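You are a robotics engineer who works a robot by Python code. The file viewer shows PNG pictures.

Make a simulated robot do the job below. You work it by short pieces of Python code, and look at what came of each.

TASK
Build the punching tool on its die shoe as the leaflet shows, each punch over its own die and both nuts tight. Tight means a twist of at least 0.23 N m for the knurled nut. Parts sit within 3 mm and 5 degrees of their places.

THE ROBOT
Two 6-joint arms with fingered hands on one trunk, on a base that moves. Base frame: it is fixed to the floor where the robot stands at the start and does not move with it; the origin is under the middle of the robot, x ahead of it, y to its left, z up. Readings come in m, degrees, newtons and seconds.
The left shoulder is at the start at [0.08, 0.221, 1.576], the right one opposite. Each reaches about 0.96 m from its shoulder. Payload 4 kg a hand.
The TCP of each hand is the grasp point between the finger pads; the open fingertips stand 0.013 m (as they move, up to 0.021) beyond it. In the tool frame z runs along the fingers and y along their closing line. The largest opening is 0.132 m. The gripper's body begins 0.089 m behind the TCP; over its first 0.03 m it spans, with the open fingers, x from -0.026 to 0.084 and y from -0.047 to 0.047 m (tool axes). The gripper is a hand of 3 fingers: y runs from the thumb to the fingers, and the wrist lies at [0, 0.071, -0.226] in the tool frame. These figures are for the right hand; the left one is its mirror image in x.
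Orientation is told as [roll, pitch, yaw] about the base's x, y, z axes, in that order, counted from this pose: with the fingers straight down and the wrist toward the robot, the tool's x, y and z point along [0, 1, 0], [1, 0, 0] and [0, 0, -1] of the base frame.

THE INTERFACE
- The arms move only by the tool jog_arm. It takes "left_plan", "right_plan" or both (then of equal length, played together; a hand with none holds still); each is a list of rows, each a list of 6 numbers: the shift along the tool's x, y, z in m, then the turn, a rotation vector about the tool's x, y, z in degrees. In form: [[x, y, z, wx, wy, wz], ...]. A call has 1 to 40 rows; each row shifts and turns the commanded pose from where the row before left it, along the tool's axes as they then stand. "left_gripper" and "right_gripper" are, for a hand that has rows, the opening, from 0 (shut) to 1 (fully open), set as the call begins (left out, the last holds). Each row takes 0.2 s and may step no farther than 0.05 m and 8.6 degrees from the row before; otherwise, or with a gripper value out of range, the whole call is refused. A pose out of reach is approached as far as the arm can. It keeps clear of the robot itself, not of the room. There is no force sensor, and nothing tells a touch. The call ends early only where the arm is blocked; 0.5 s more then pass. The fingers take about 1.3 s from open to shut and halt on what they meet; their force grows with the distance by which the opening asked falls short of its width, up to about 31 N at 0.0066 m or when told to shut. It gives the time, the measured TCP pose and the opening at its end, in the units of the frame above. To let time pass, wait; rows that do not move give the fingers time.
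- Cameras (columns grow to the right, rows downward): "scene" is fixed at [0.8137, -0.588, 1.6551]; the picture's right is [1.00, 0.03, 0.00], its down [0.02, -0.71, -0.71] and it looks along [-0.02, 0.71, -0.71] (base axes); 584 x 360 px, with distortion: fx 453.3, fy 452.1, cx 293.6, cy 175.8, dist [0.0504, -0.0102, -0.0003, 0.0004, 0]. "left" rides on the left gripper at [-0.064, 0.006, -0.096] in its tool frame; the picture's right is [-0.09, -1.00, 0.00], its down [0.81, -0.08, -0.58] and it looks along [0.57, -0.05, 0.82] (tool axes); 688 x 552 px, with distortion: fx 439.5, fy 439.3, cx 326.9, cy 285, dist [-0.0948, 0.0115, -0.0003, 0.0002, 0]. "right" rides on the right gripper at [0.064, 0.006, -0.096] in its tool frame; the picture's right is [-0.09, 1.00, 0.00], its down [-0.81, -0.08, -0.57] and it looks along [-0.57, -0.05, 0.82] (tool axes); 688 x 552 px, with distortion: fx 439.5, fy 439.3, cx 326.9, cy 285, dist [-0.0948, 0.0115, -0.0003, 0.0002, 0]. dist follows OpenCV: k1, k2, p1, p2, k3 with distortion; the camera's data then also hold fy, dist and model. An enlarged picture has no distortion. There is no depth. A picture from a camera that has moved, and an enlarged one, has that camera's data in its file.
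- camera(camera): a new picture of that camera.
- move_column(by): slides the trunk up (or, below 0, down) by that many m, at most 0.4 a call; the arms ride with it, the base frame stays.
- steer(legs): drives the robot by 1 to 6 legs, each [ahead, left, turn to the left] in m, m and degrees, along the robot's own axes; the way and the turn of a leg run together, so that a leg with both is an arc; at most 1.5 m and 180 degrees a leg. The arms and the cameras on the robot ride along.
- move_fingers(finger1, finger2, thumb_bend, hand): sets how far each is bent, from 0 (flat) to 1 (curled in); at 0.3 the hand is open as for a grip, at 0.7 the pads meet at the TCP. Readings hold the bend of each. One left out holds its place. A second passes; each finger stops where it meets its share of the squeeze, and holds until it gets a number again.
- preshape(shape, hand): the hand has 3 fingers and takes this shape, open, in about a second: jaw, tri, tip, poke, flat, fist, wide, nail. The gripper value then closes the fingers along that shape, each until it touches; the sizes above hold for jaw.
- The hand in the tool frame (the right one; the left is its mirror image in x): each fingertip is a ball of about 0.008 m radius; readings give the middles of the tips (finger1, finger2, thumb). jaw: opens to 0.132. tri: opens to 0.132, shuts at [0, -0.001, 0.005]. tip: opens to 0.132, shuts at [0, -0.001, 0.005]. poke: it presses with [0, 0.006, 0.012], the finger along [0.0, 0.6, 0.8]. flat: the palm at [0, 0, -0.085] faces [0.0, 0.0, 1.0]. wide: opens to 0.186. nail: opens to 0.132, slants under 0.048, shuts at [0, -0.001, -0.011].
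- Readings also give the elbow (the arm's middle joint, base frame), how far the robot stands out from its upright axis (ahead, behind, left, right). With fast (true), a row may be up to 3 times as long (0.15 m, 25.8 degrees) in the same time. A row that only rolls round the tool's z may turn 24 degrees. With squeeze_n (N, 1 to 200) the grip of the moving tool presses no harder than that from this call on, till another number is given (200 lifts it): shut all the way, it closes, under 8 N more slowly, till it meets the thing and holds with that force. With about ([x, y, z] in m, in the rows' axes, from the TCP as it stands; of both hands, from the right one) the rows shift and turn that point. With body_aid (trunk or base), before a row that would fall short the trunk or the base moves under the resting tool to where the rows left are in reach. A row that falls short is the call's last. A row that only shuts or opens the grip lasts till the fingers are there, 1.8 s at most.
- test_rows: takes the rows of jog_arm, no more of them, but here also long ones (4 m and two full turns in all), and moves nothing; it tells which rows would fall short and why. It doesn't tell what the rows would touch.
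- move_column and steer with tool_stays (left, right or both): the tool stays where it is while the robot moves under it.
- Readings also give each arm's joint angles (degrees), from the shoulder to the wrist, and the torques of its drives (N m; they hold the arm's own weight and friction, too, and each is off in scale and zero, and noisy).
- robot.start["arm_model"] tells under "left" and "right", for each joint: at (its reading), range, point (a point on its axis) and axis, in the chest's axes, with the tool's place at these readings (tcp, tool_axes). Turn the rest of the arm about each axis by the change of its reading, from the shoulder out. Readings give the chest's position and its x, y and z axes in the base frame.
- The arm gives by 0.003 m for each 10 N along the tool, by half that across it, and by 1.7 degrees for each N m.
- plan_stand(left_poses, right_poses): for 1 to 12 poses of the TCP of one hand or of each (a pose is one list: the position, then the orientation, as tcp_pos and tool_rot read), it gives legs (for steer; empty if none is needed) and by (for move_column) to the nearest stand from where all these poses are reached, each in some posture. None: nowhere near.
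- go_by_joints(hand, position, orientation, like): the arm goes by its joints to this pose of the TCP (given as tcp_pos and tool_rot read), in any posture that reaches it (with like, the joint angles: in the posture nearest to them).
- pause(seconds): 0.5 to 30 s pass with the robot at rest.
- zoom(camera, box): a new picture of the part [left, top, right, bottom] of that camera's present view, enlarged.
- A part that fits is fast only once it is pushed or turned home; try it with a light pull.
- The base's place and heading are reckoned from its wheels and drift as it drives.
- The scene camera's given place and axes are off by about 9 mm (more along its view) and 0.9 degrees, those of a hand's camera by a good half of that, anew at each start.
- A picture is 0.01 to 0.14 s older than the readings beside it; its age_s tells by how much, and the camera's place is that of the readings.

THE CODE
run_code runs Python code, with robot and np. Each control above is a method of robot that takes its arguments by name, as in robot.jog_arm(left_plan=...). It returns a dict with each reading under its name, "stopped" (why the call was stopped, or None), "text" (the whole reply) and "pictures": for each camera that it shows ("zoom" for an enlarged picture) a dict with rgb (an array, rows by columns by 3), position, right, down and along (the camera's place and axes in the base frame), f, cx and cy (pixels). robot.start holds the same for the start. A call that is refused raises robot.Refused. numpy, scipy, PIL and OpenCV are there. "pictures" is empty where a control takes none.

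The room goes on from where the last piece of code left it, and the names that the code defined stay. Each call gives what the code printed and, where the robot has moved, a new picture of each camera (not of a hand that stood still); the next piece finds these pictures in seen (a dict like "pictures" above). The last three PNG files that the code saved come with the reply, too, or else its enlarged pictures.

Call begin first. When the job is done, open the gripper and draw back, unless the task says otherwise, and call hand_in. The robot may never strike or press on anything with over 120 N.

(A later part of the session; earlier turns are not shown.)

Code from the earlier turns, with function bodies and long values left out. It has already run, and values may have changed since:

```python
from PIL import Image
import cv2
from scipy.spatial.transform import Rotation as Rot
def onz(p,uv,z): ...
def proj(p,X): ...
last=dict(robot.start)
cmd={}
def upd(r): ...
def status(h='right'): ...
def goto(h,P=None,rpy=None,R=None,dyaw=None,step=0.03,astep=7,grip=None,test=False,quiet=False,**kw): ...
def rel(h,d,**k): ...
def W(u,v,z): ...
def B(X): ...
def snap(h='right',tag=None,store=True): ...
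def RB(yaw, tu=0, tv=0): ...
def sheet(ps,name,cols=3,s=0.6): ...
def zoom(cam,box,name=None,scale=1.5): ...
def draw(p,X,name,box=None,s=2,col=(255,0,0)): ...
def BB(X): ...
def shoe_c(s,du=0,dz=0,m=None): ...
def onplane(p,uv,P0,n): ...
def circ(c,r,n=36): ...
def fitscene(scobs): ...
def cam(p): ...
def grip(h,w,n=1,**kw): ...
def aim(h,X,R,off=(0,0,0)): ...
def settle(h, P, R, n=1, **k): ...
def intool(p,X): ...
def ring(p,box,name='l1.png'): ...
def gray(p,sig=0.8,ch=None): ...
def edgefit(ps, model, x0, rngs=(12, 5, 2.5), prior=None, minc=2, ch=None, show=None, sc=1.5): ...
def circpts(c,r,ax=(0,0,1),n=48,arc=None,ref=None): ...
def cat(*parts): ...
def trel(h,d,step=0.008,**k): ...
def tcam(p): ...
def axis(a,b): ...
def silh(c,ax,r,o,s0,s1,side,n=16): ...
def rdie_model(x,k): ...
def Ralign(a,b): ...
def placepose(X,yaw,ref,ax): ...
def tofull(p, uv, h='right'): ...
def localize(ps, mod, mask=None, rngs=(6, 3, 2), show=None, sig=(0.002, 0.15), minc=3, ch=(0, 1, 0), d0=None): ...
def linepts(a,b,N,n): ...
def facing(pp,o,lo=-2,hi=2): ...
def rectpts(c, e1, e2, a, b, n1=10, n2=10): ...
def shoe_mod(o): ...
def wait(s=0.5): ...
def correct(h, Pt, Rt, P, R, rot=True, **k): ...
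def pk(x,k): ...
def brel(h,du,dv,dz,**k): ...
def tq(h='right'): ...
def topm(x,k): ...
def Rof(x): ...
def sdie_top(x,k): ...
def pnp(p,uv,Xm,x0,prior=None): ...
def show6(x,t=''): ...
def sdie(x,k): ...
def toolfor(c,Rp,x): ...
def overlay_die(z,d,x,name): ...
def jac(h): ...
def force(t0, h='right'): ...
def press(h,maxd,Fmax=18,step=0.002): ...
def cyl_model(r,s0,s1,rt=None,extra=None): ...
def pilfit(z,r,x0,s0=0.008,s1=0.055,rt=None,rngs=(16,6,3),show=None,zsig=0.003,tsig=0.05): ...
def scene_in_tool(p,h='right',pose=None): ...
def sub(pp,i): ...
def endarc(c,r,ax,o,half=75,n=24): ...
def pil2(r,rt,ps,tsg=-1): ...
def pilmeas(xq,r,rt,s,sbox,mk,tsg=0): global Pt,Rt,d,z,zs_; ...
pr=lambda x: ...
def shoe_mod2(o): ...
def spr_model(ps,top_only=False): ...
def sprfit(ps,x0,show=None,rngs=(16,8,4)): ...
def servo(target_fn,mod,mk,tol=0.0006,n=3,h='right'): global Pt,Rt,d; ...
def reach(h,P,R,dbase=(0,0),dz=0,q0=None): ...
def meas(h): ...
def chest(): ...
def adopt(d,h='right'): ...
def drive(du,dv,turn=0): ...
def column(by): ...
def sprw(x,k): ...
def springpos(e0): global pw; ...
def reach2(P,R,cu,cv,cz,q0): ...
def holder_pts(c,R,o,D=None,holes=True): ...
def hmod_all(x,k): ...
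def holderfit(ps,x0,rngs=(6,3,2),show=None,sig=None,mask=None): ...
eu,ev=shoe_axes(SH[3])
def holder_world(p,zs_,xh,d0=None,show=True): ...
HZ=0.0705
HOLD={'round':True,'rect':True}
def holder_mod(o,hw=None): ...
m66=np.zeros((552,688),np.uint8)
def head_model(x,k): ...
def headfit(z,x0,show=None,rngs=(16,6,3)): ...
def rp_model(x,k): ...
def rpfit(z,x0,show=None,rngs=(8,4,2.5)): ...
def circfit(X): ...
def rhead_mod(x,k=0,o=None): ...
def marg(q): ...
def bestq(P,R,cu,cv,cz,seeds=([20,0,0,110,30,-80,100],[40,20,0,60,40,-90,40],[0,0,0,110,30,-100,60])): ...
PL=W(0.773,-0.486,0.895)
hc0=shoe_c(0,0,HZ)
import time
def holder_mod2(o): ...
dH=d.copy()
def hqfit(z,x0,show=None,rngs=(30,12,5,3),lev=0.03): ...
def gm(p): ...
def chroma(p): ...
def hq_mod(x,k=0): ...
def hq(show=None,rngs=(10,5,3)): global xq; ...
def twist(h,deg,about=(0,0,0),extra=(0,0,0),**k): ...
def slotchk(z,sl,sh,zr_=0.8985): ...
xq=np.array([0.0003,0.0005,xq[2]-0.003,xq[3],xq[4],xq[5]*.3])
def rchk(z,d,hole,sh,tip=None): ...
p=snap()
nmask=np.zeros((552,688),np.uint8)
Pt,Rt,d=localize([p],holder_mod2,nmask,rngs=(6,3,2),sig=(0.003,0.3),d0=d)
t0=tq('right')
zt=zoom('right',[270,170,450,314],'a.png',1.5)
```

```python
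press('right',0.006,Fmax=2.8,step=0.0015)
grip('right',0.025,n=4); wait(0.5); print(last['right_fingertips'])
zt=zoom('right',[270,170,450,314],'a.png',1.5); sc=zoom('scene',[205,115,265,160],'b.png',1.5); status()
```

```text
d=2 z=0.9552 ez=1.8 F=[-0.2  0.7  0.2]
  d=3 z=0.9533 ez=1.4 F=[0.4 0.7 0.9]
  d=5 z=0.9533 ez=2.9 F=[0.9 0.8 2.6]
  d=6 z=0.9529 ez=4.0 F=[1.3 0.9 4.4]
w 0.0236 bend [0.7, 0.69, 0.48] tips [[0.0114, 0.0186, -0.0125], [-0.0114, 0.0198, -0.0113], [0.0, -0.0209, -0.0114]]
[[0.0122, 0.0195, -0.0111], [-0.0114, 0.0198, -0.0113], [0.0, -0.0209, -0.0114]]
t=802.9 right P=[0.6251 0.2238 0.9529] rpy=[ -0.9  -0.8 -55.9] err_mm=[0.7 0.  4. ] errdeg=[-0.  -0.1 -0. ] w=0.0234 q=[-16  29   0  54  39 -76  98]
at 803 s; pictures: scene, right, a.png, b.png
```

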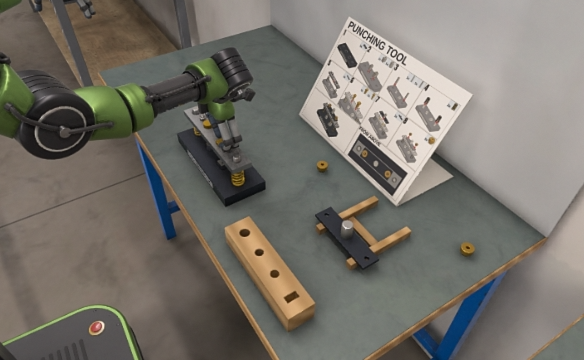

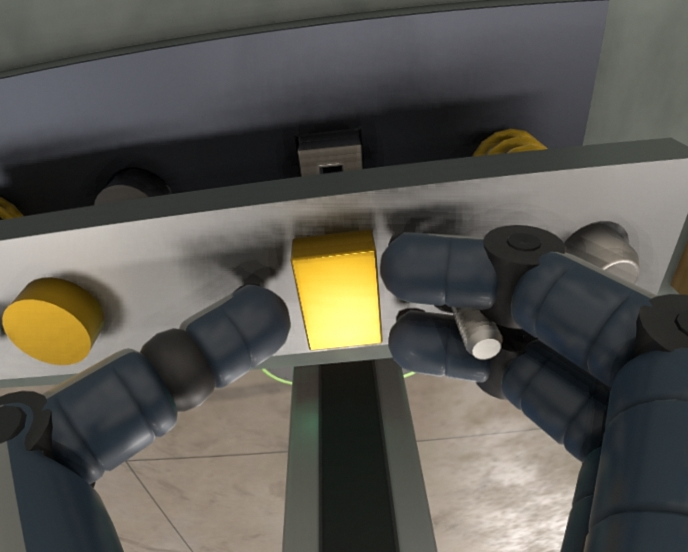

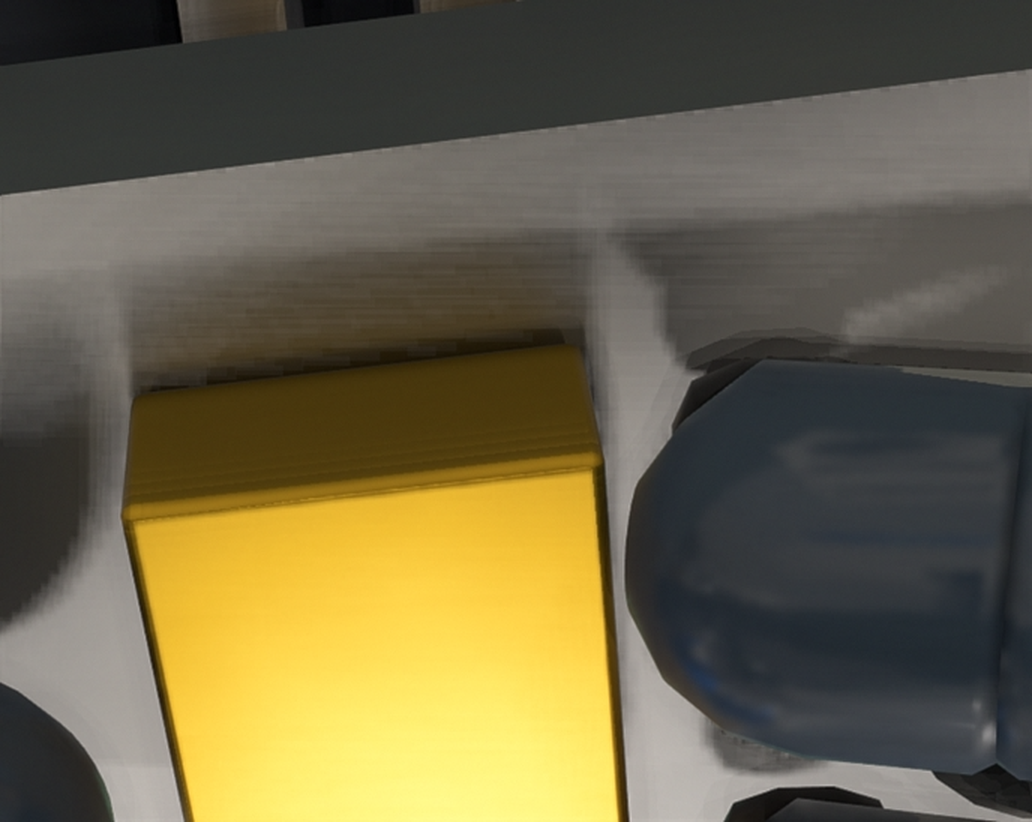

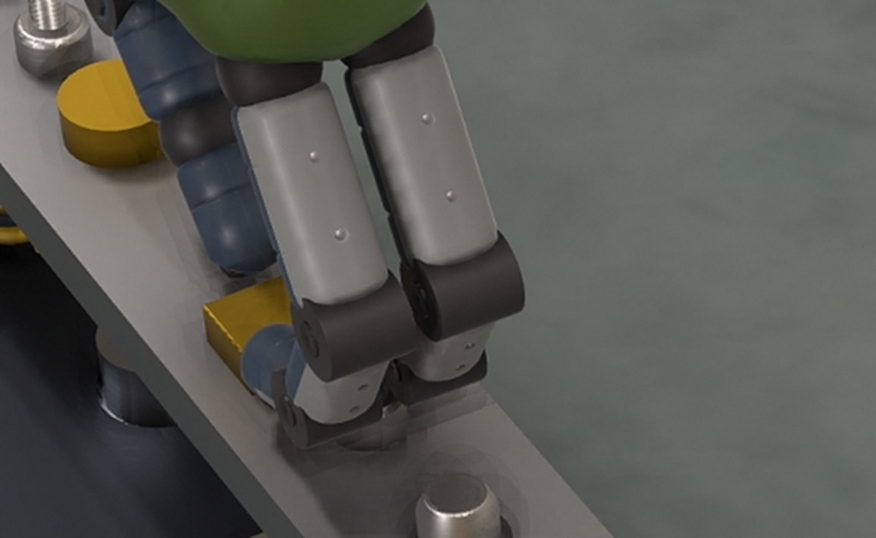

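```python
rel('right',[0,0,0.004],quiet=True); t0=tq('right')
for i in range(8):
    rel('right',[0,0,0.004],quiet=True); F=force(t0,'right'); print(F,meas('right')[0][2].round(4))
    if F[2]<-8: break
else:
    rel('right',[0,0,0.04],quiet=True); HOLD['rect']=False
    upd(robot.preshape(shape='jaw',hand='right')); grip('right',0.066,n=4,squeeze_n=200); wait(0.5)
    p=snap(); Pt,Rt,d=localize([p],holder_mod2,m66,rngs=(6,3,2),sig=(0.003,0.3),show=['b.png'],d0=d)
```

```text
[-0.1 -2.2 -2.2] 0.9583
[ 0.3 -1.3 -2.4] 0.9624
[-0.2 -2.  -1.2] 0.9655
[ 0.  -1.7 -1.9] 0.9697
[ 0.3 -1.4 -2.8] 0.9747
[ 0.2 -1.7 -2.1] 0.9793
[ 0.1 -1.2 -3.6] 0.982
[ 0.3 -1.3 -3.2] 0.9861
w 0.0656 bend [0.5, 0.5, 0.5] tips [[0.0122, 0.0403, 0.0054], [-0.0116, 0.0415, 0.0051], [0.0003, -0.0431, 0.0039]]
  loc n=172 med=0.47 inl=1.00 d_mm=[-1.38  2.61  0.17] deg=[-0.13  0.07 -0.46] sd=[0.28 0.19 0.29]
at 813 s; pictures: scene, right, b.png
```

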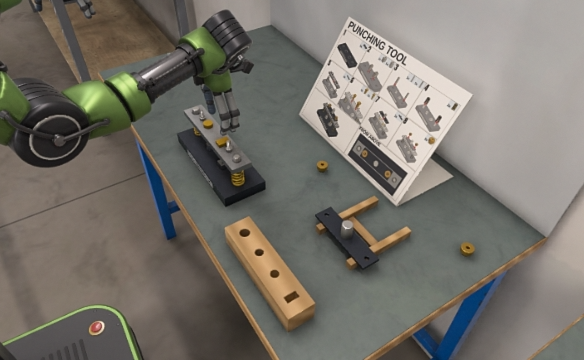

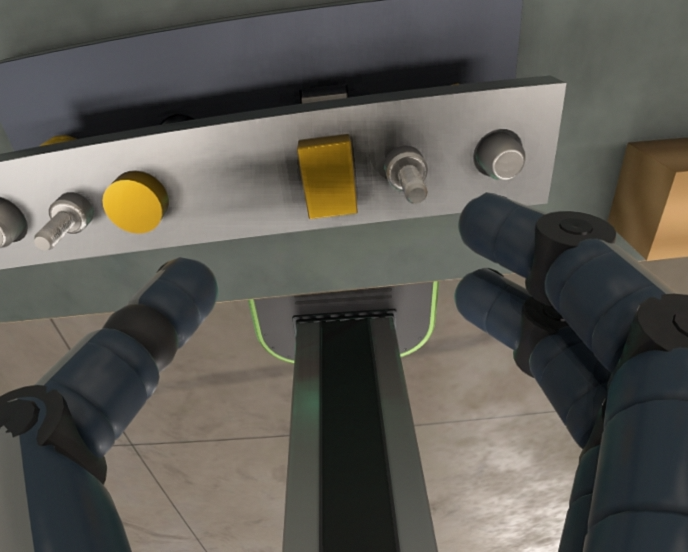

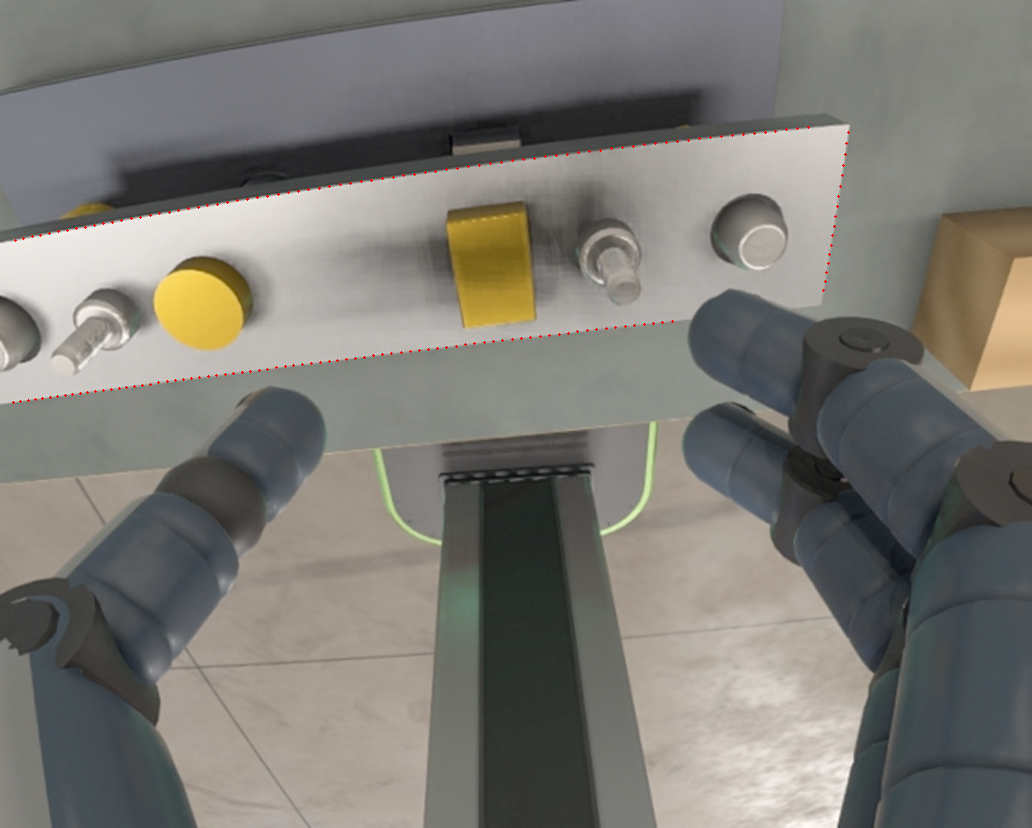

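```python
c0=B(chest()[0]); print(c0)
S1=shoe_c(.07,0,HZ); S2=shoe_c(-.07,0,HZ)
def yawrange(P,cu,cv,cz,m=4):
    ok=[]; q=[20,0,0,110,30,-80,150]
    for y in range(-230,-20,15):
        qq,e=reach2(P,RB(y),cu,cv,cz,q)
        if e<1 and marg(qq)>=m and qq[4]>-5: ok.append(y); q=qq
    return (min(ok),max(ok),len(ok)) if ok else None
N1=W(0.8595,-0.268,0.866); N2=W(0.982,-0.640,0.866)
t0=time.time()
for cu,cv,cz in [(0.19,-0.148,1.50),(0.19,-0.148,1.57),(0.25,-0.148,1.50),(0.25,-0.148,1.57),(0.31,-0.24,1.47),(0.31,-0.24,1.57),(0.19,0.0,1.57),(0.25,0.0,1.57)]:
    print(cu,cv,cz,'plate',yawrange(PL,cu,cv,cz),'hc',yawrange(np.r_[hc0[:2],1.04],cu,cv,cz),'S1',yawrange(np.r_[S1[:2],0.985],cu,cv,cz),'S2',yawrange(np.r_[S2[:2],0.985],cu,cv,cz),'N1',yawrange(N1,cu,cv,cz),'N2',yawrange(N2,cu,cv,cz))
print(time.time()-t0)
```

```text
[ 0.0455 -0.149   1.5688]
0.19 -0.148 1.5 plate (-170, -65, 8) hc (-125, -65, 5) S1 (-230, -170, 5) S2 (-140, -65, 6) N1 (-155, -95, 5) N2 None
0.19 -0.148 1.57 plate (-185, -80, 8) hc (-230, -185, 4) S1 (-230, -170, 5) S2 (-140, -50, 7) N1 (-155, -155, 1) N2 None
0.25 -0.148 1.5 plate (-185, -80, 8) hc (-125, -65, 5) S1 (-110, -50, 5) S2 (-140, -65, 6) N1 (-155, -50, 8) N2 None
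0.25 -0.148 1.57 plate (-185, -35, 11) hc (-230, -170, 5) S1 (-230, -170, 5) S2 (-140, -50, 7) N1 (-155, -95, 5) N2 None
0.31 -0.24 1.47 plate (-170, -95, 6) hc (-110, -65, 4) S1 (-110, -35, 6) S2 (-110, -65, 4) N1 (-230, -185, 4) N2 (-185, -125, 5)
0.31 -0.24 1.57 plate (-170, -65, 8) hc (-215, -155, 5) S1 (-230, -155, 6) S2 (-230, -170, 5) N1 (-230, -185, 4) N2 None
0.19 0.0 1.57 plate (-200, -140, 5) hc (-155, -80, 6) S1 (-140, -50, 7) S2 (-155, -80, 6) N1 (-170, -155, 2) N2 None
0.25 0.0 1.57 plate (-200, -95, 8) hc (-140, -80, 5) S1 (-140, -50, 7) S2 (-155, -80, 6) N1 (-170, -110, 5) N2 None
28.090950965881348
at 813 s; pictures: none, as the robot has not moved
```

```python
goto('right',W(0.53,-0.33,1.08),R=RB(-130),quiet=True)
drive(0.195,0.045); column(-0.03); c0=B(chest()[0])
goto('right',W(0.773,-0.486,1.02),R=RB(-130),quiet=True); wait(0.6); status()
p1=snap(); Image.fromarray(p1['rgb']).resize((1032,828),Image.LANCZOS).save('a.png')
print({k:v for k,v in last.items() if 'stand' in k or 'out' in k})
```

```text
chest [ 0.2396 -0.1066  1.5695] head -1.0974395393905638
chest [ 0.2405 -0.1064  1.5396] [-0.792, 0.048]
t=823.3 right P=[0.9137 0.0205 1.0187] rpy=[  0.1  -0.1 -96.8] err_mm=[ 0.8 -0.9 -1.3] errdeg=[-0.1 -0.1 -0.2] w=0.0656 q=[ 26  14   0  93  39 -95 111]
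{'stands out': [0.615, 0.29, 0.663, 0.487], 'right hand out of reach, approached as far as the arm can': 'row 1 (row 1: joint 5 at its end (1 is at the shoulder); short by 0.024 m and 7.0 degrees)', "right joints allow a turn about the tool's z of": [60.0, -30.0], "left joints allow a turn about the tool's z of": [80.0, -10.0]}
at 823 s; pictures: scene, right, left, a.png
```

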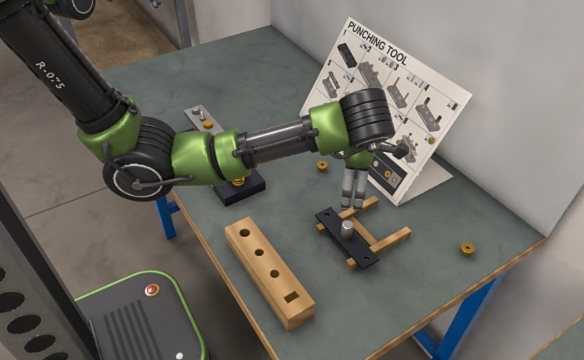

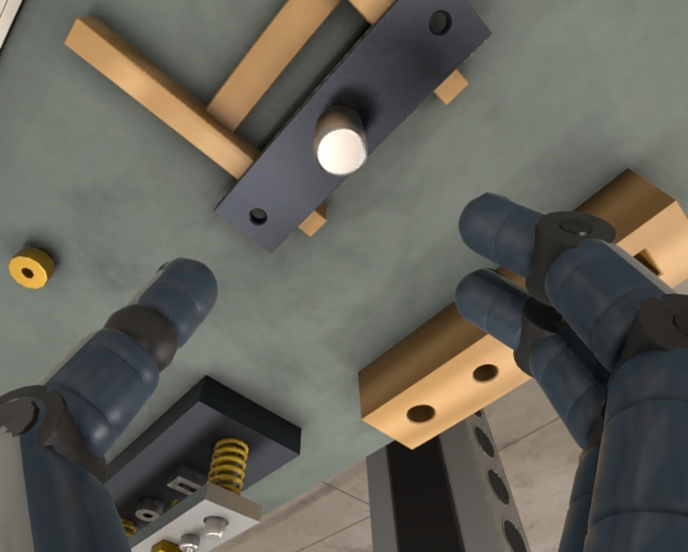

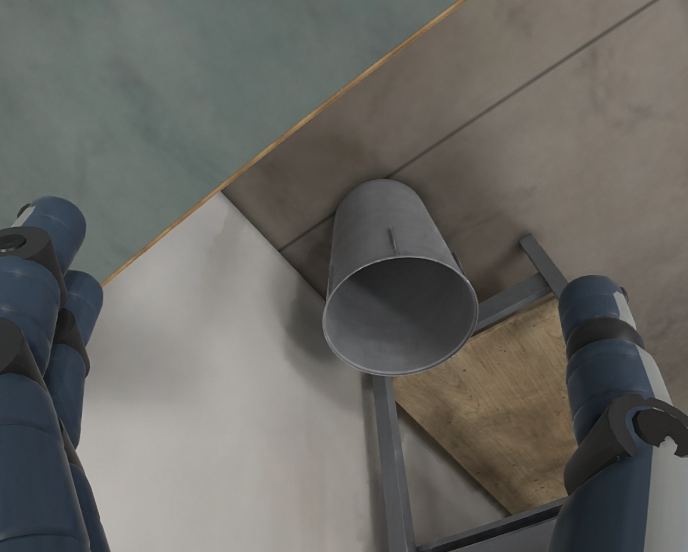

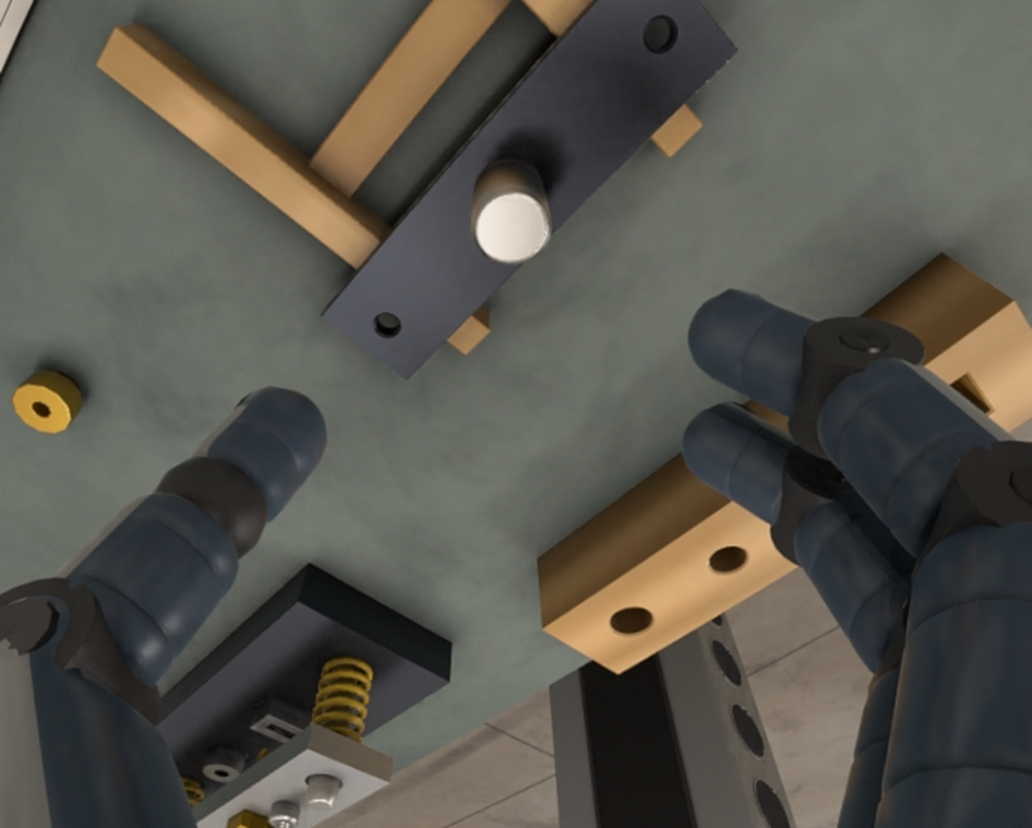

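```python
za=zoom('right',[200,0,510,260])
goto('right',W(0.773,-0.486,0.955),quiet=True,grip=0.05/0.132); wait(0.6); p2=snap(); Image.fromarray(p2['rgb']).resize((1032,828),Image.LANCZOS).save('a.png')
c=cam(p1)
for zt_ in (0.876,0.878,0.880):
    X=onz(c,np.array([(387,324),(660,34),(322,317),(407,379),(738,50)])/1.5,zt_); Bq=np.array([B(x) for x in X])
    print(zt_,np.round(Bq[:,:2],4).tolist(),'pitch',np.linalg.norm(X[0]-X[1]),'w',np.linalg.norm(X[2]-X[3]),'L',np.linalg.norm(X[3]-X[4]))
Image.fromarray(za['rgb']).resize((1032,822),Image.LANCZOS).save('b.png')
```

```text
0.876 [[0.7694, -0.4214], [0.773, -0.5618], [0.7901, -0.4059], [0.7472, -0.4074], [0.7515, -0.5772]] pitch 0.1404385486220336 w 0.04297226979868323 L 0.16989922231847931
0.878 [[0.7698, -0.4224], [0.7734, -0.5616], [0.7904, -0.4069], [0.7478, -0.4084], [0.7521, -0.5768]] pitch 0.13925361767465388 w 0.042609697179817295 L 0.1684657209868561
0.88 [[0.7703, -0.4233], [0.7738, -0.5613], [0.7906, -0.408], [0.7484, -0.4095], [0.7527, -0.5765]] pitch 0.13806868672727415 w 0.042247124560951435 L 0.16703221965523288
at 825 s; pictures: scene, right, a.png, b.png
```

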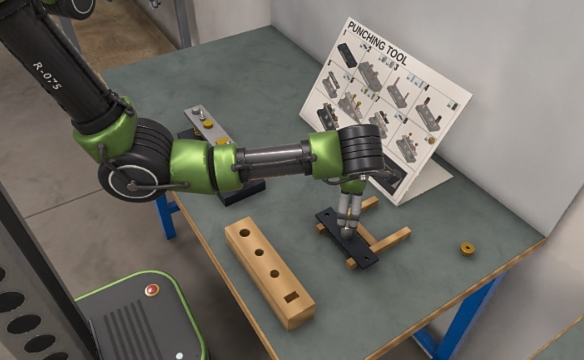

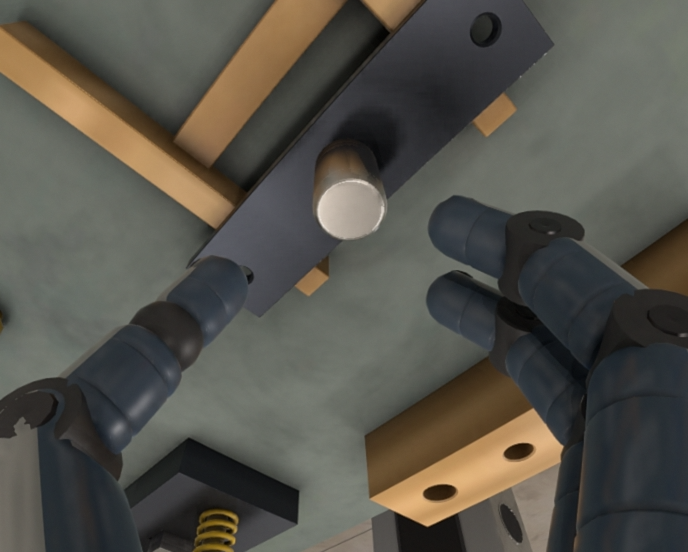

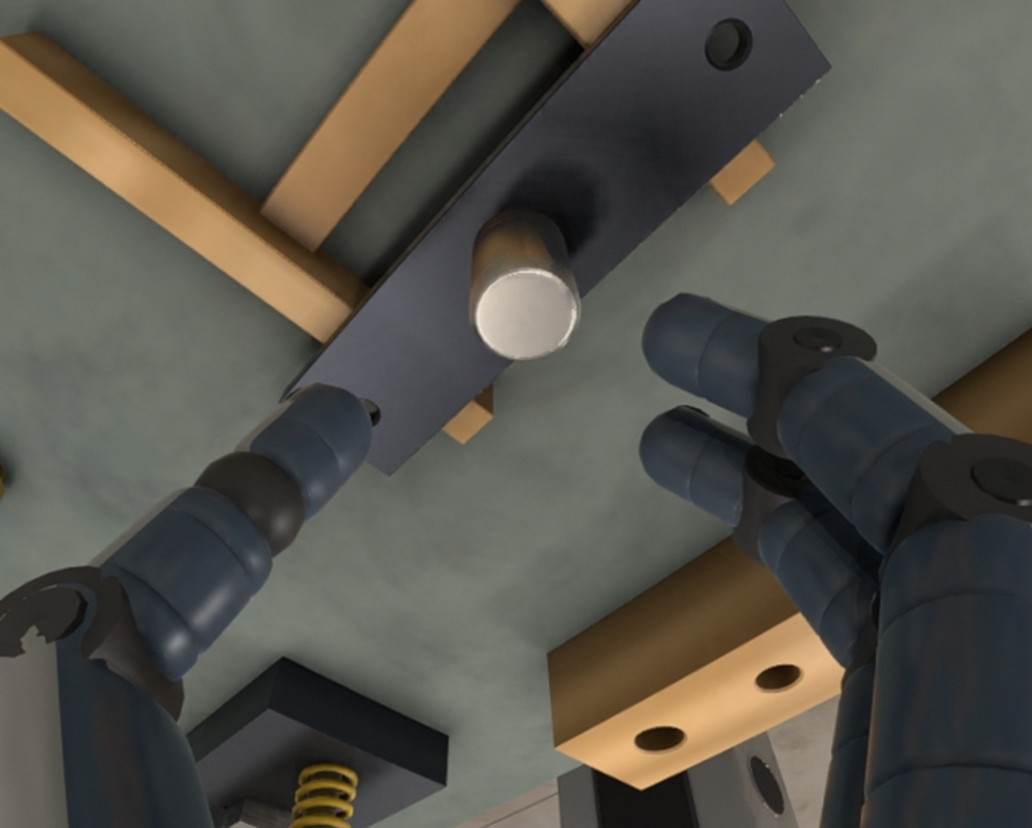

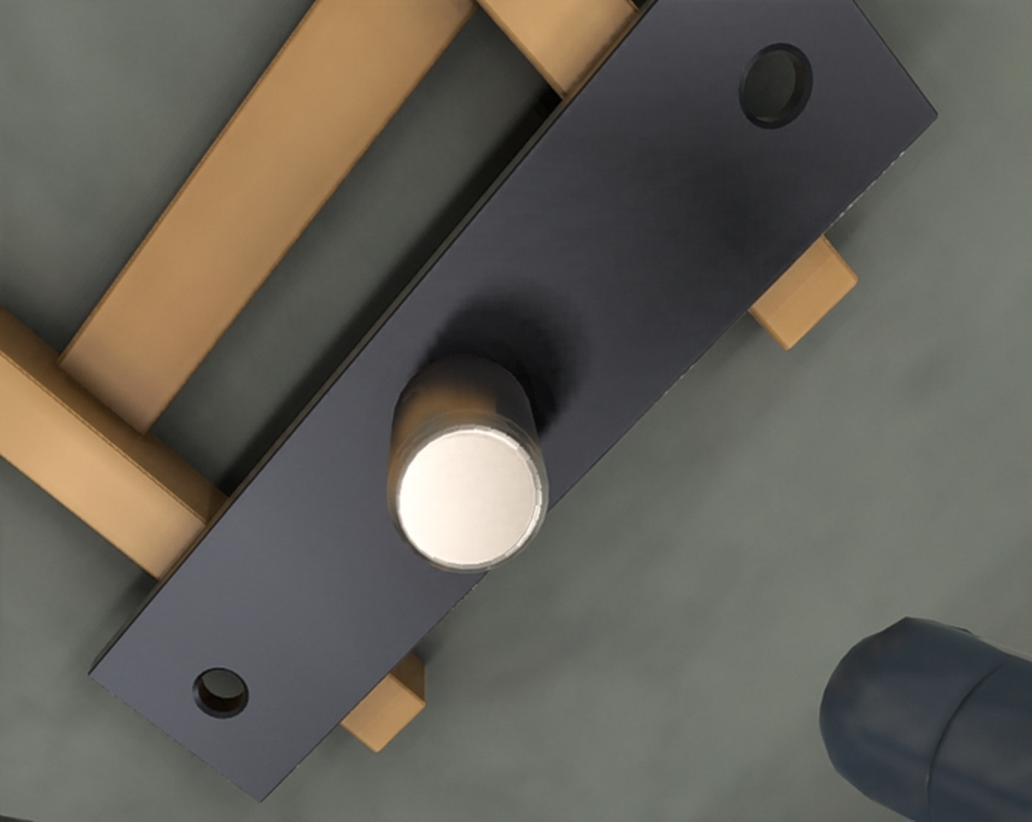

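```python
cz_=cam(za)
X=onz(cz_,np.array([(220,693),(776,86),(89,675),(261,802),(938,114)])/1.5,0.8767); Bq=np.array([B(x) for x in X]); print(np.round(Bq[:,:2],4).tolist(),'pitch',np.linalg.norm(X[0]-X[1]),'w',np.linalg.norm(X[2]-X[3]),'L',np.linalg.norm(X[3]-X[4]))
PC=(X[0]+X[1])/2; dv_=B(X[0]-X[1]); pang=np.degrees(np.arctan2(-dv_[0],dv_[1])); print(B(PC),pang)
for hh in (0.030,0.035,0.040): print(hh,proj(cz_,np.array([PC+[0,0,hh]]))*1.5,proj(cam(p2),np.array([PC+[0,0,hh]]))*1.5)
ring=onz(cz_,np.array([(738,92),(776,42),(813,80),(775,129),(750,57),(803,112)])/1.5,0.8767); print('hole r',circfit(ring))
Xd=np.vstack([circpts(PC,0.0125)[0],circpts(PC+[0,0,.034],0.0125)[0],circpts(PC+[0,0,.035],0.0115)[0]])
sheet([draw(cz_,Xd,None,s=1.5)[300:620,300:700],draw(cam(p2),Xd,None,s=2.4)[280:600,640:1040]],'a.png',cols=2,s=1.4)
```

```text
[[0.7693, -0.4212], [0.7729, -0.5618], [0.7905, -0.4062], [0.747, -0.4073], [0.7518, -0.5772]] pitch 0.14067554930433987 w 0.04346937715380051 L 0.16989058731539433
[ 0.7711 -0.4915  0.8767] 1.4789884738355688
0.03 [[466.2806 482.7741]] [[527.2608 297.9109]]
0.035 [[467.0942 493.0394]] [[528.2903 307.0618]]
0.04 [[467.9413 503.7271]] [[529.3775 316.7432]]
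hole r (array([ 0.9546, -0.0418]), np.float64(0.005796309335672158))
at 825 s; pictures: a.png
```

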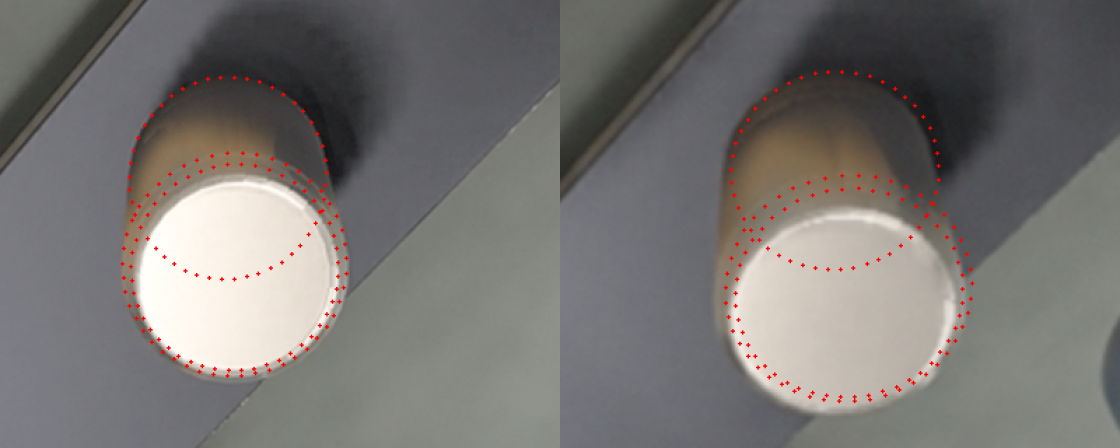

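```python
PC=W(0.7713,-0.4912,0.8767)
Rg=RB(-130)
goto('right',PC+[0,0,0.030]-Rg@np.array([0,0.0019,0]),R=Rg,step=0.012,grip=0.042/0.132); wait(0.6)
p3=snap(); Image.fromarray(p3['rgb']).resize((1032,828),Image.LANCZOS).save('a.png')
PD=[0.170,0.0435,0.0058]
def plate_mod(x,k=0,mask=None):
    # x in tool frame: centre of the top face, rotvec; plate axes: e1 long (toward the near hole), e3 down
    R=Rof(x); e1,e2,e3=R.T; c=x[:3]
    parts=[rectpts(c,e1,e2,PD[0],PD[1],60,14)+(0,),circpts(c+e1*.07,PD[2],e3,n=30,ref=e1)+(0,),circpts(c-e1*.07,PD[2],e3,n=20,ref=e1)+(0,)]
    return cat(*parts)
P,R=p3['tcp']; e1w=-W(-np.sin(np.radians(pang)),np.cos(np.radians(pang)),0); Rpl=np.c_[e1w,np.cross([0,0,-1],e1w),[0,0,-1]]
xp=np.r_[R.T@(PC-P),Rot.from_matrix(R.T@Rpl).as_rotvec()]; show6(xp)
draw(tcam(p3),plate_mod(xp)[0],'b.png',s=1.5);
```

```text
t=826.4 right P=[0.9142 0.0175 0.9048] rpy=[  0.   -0.1 -96.8] err_mm=[-0.3 -0.5 -1.9] errdeg=[-0.1  0.  -0.2] w=0.0402 q=[ 26  13   0  75  40 -80  98]
 [ 0.35  1.6  28.3 ] [ 0.05 -0.14 48.29] []
at 827 s; pictures: scene, right, a.png, b.png
```

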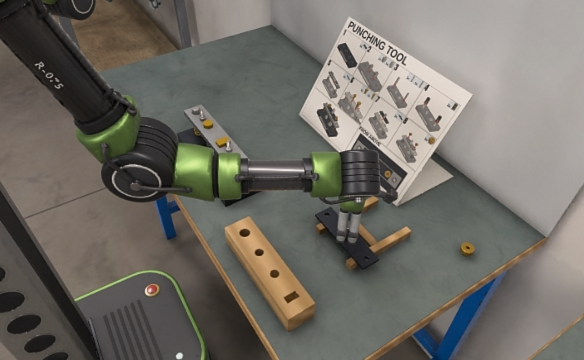

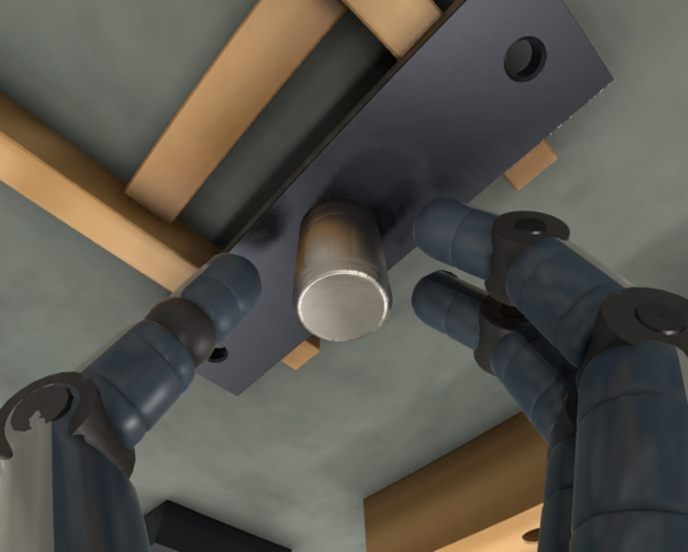

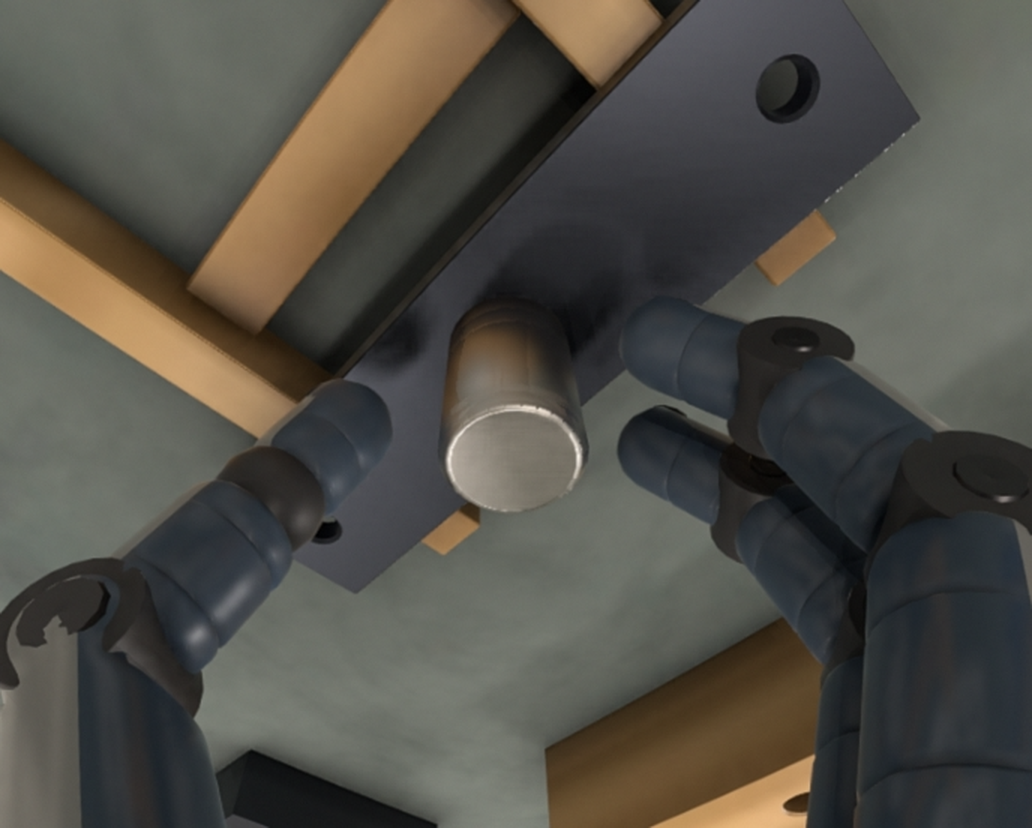

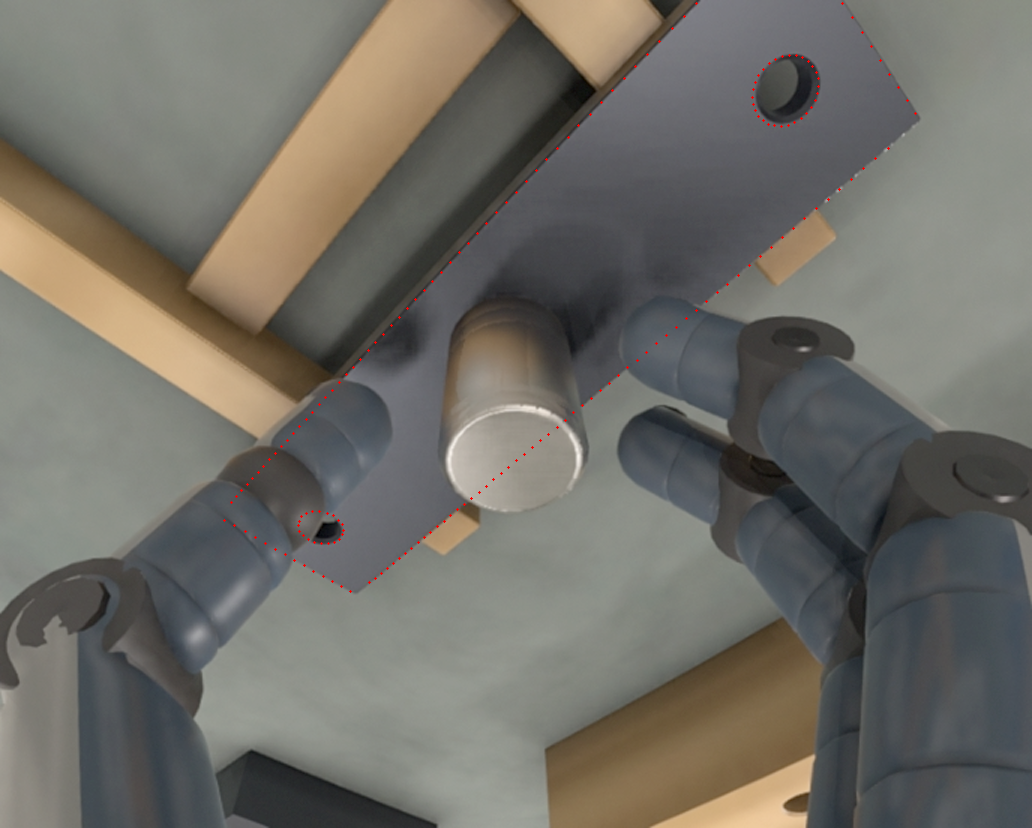

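```python
for z_ in (0.995,1.05): print(reach('right',np.r_[hc0[:2],z_],RB(-129.5),q0=[0,0,0,120,30,-80,150]))
grip('right',0,squeeze_n=200); wait(1.0); print(last['right_fingertips'])
t0=tq('right'); rel('right',[0,0,0.008],step=0.004,quiet=True); wait(1.0); print(force(t0,'right')); status()
p3=snap(); Image.fromarray(p3['rgb']).resize((1032,828),Image.LANCZOS).save('a.png')
```

```text
(array([-30,  -7,   0, 113,  15, -69, 158]), np.float64(0.0))
(array([-30,  -5,   0, 121,  14, -78, 160]), np.float64(0.0))
w 0.0174 bend [0.66, 0.66, 0.64] tips [[0.0119, 0.0147, 0.0046], [-0.0124, 0.014, 0.0053], [-0.0004, -0.0169, 0.0033]]
[[0.0119, 0.0147, 0.0046], [-0.0124, 0.014, 0.0053], [-0.0004, -0.0169, 0.0033]]
[ 0.2 -0.5 -1.4]
t=832.1 right P=[0.9139 0.0173 0.9148] rpy=[  0.   -0.1 -96.8] err_mm=[-0.6 -0.7  0.1] errdeg=[-0.1  0.  -0.2] w=0.0164 q=[ 26  13   0  77  39 -81 100]
at 832 s; pictures: scene, right, a.png
```

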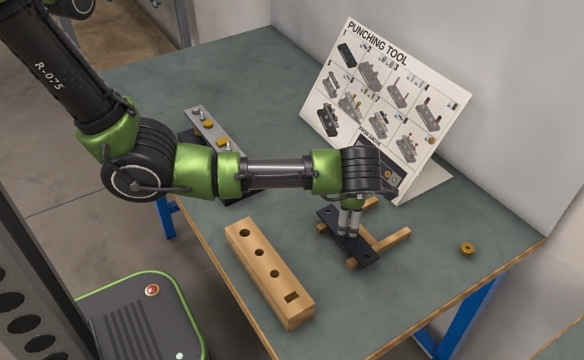

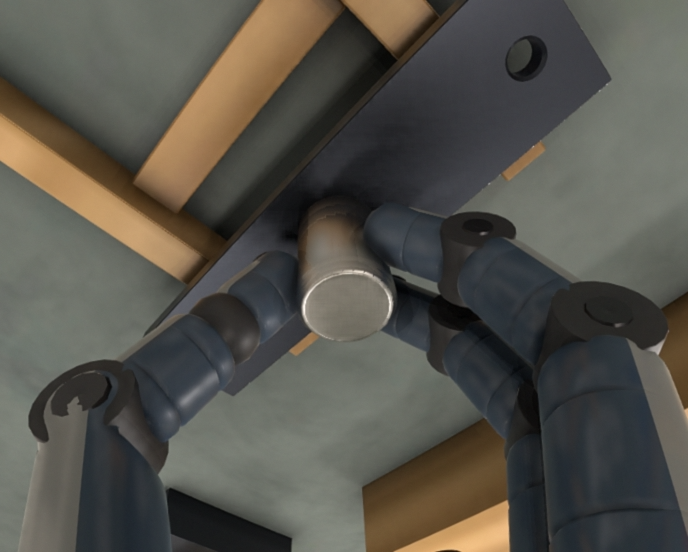

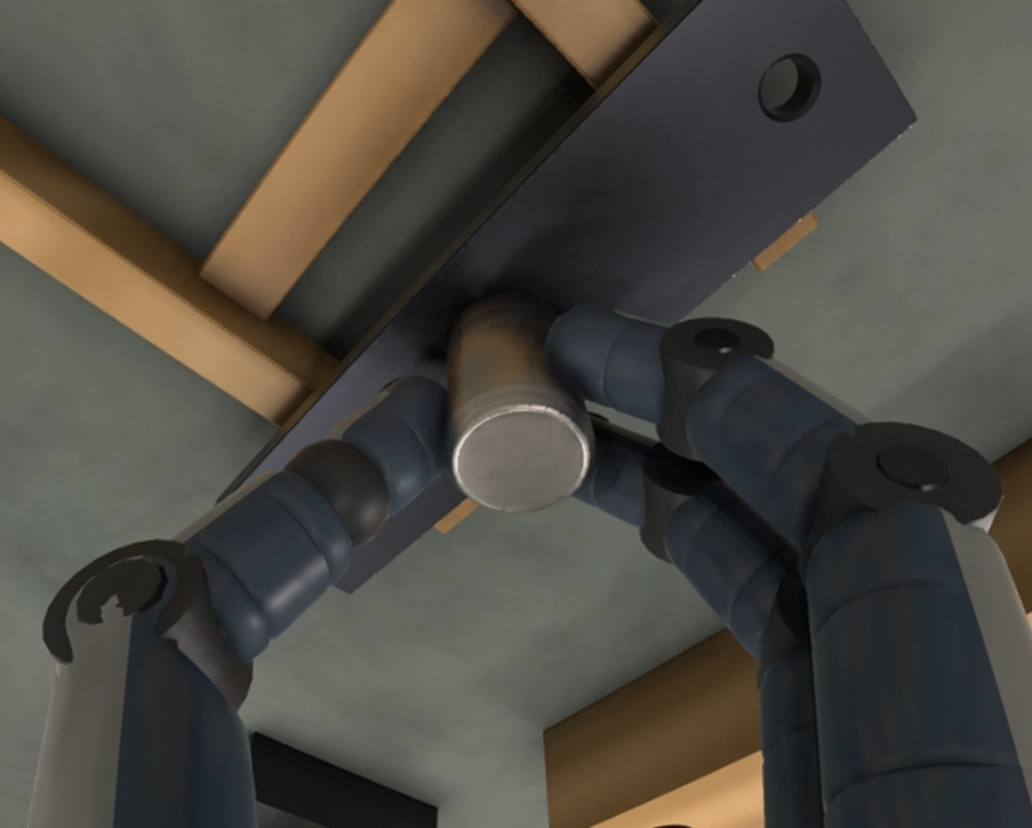

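```python
pmask=np.zeros((552,688),np.uint8)
cv2.fillPoly(pmask,[np.array([(20,552),(20,380),(110,355),(185,295),(255,243),(295,243),(296,195),(365,190),(420,200),(520,205),(600,275),(688,300),(688,552),(500,552),(495,420),(385,345),(305,345),(296,322),(245,366),(175,440),(170,552)])],1)
def plate_vis(x0,c):
    X,T,N,sg=plate_mod(x0); uv=proj(c,X)
    ok=(uv[:,0]>3)&(uv[:,0]<684)&(uv[:,1]>3)&(uv[:,1]<548)
    ok[ok]&=pmask[uv[ok,1].astype(int),uv[ok,0].astype(int)]==0
    return np.where(ok)[0]
def plate_mod(x,k=0):
    R=Rof(x); e1,e2,e3=R.T; c=x[:3]; L,Wd,r=PD
    a=L/2;b=Wd/2
    parts=[linepts(c-e1*a+e2*b,c+e1*a+e2*b,e2,70)+(0,),linepts(c+e1*a-e2*b,c+e1*a+e2*b,e1,20)+(0,),linepts(c-e1*a-e2*b,c-e1*a+e2*b,-e1,20)+(0,),
           linepts(c-e1*a-e2*b,c+e1*a-e2*b,-e2,70)+(-1,),circpts(c+e1*.07,r,e3,n=30,ref=e1)+(1,)]
    return cat(*parts)
def platefit(p,x0,show=None,rngs=(5,3,2)):
    c=tcam(p); i=plate_vis(x0,c); x0=x0.copy()
    def mod(x,k):
        m=plate_mod(x); m=tuple(a[i] for a in m); R=Rof(x)
        return cat(m,circpts(x[:3]-R[:,2]*SHH[0],SHH[1],R[:,2],n=30)+(-1,))
    x=edgefit([c],mod,x0,rngs=rngs,prior=lambda x:(x-x0)/np.array([.005,.005,.005,.05,.05,.05]),minc=1.5,show=show); show6(x); return x
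SHH=[0.038,0.0108]
xp=platefit(p3,xp,'a.png')
wait(8); p3=snap(); xp=platefit(p3,xp); wait(4); p3=snap(); xp=platefit(p3,xp,'a.png'); print(last['right_fingertips'])
```

```text
fit n=145 med=0.21px inl=1.00
 [ 1.38  1.95 27.88] [ 2.34 -0.41 49.15] []
  fit n=147 med=0.20px inl=1.00
 [ 1.27  1.97 27.89] [ 1.58 -0.33 49.18] []
  fit n=147 med=0.19px inl=1.00
 [ 1.17  1.89 27.99] [ 1.05 -0.29 49.1 ] []
[[0.0122, 0.0158, 0.0041], [-0.0124, 0.014, 0.0053], [-0.0001, -0.0171, 0.0028]]
at 844 s; pictures: scene, a.png
```

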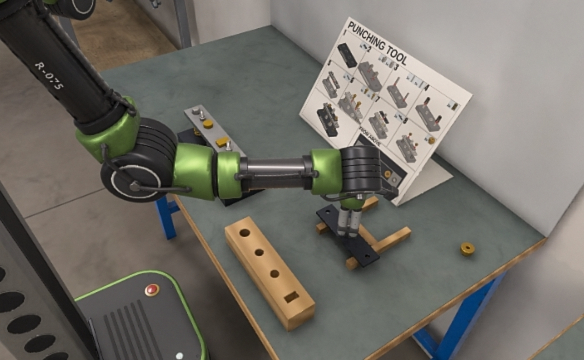

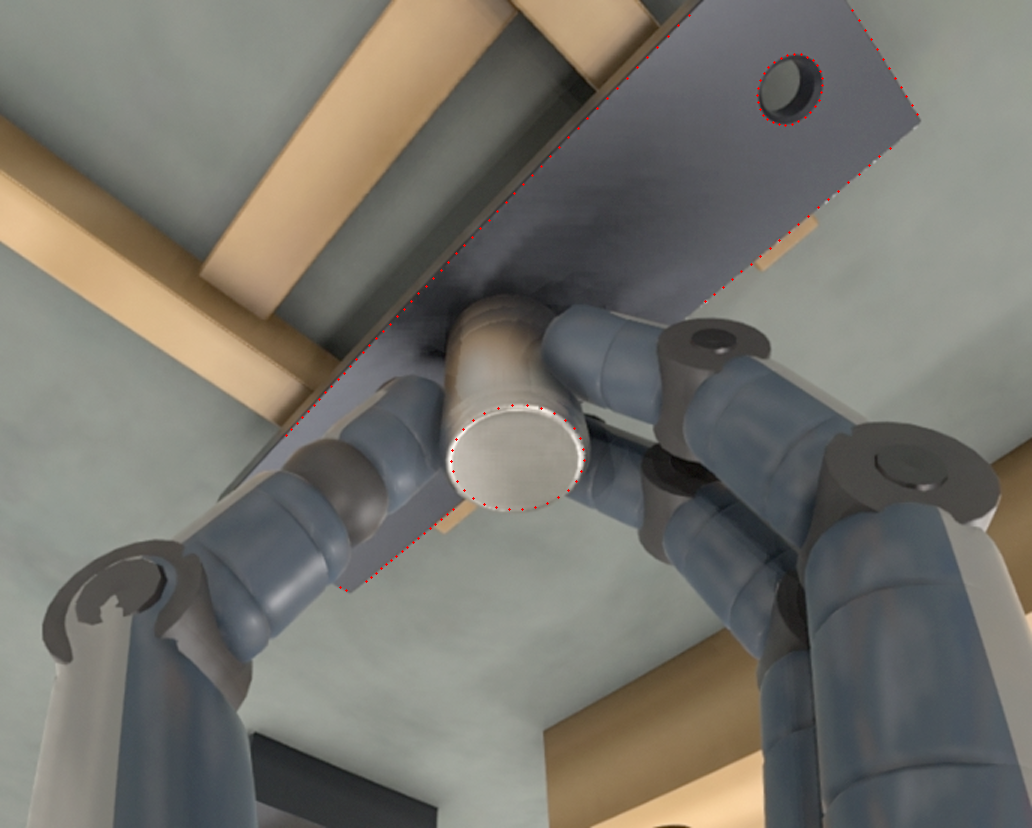

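```python
Pc,Rc=cmd['right']; goto('right',np.r_[Pc[:2],1.04],step=0.02,quiet=True)
Rpl=np.c_[-ev,np.cross([0,0,-1],-ev),[0,0,-1]]
Pw,Rw=toolfor(hc0+[0,0,0.062]-dH[:3],Rot.from_rotvec([0,0,np.radians(0.5)]).as_matrix()@Rpl,xp); print(Pw)
goto('right',Pw,R=Rw,step=0.025); wait(0.8)
p=snap(); xp=platefit(p,xp); Image.fromarray(p['rgb']).resize((1032,828),Image.LANCZOS).save('a.png')
```

```text
[0.6017 0.2576 1.0415]
t=851.0 right P=[0.6024 0.2598 1.0412] rpy=[ -0.2  -1.1 -95.3] err_mm=[ 0.6  2.2 -0.3] errdeg=[-0.1  0.  -0. ] w=0.0166 q=[-30  -6   0 120  14 -78 159]
  fit n=144 med=0.16px inl=1.00
 [ 1.23  1.79 28.14] [ 0.51 -0.19 49.8 ] []
at 852 s; pictures: scene, right, a.png
```

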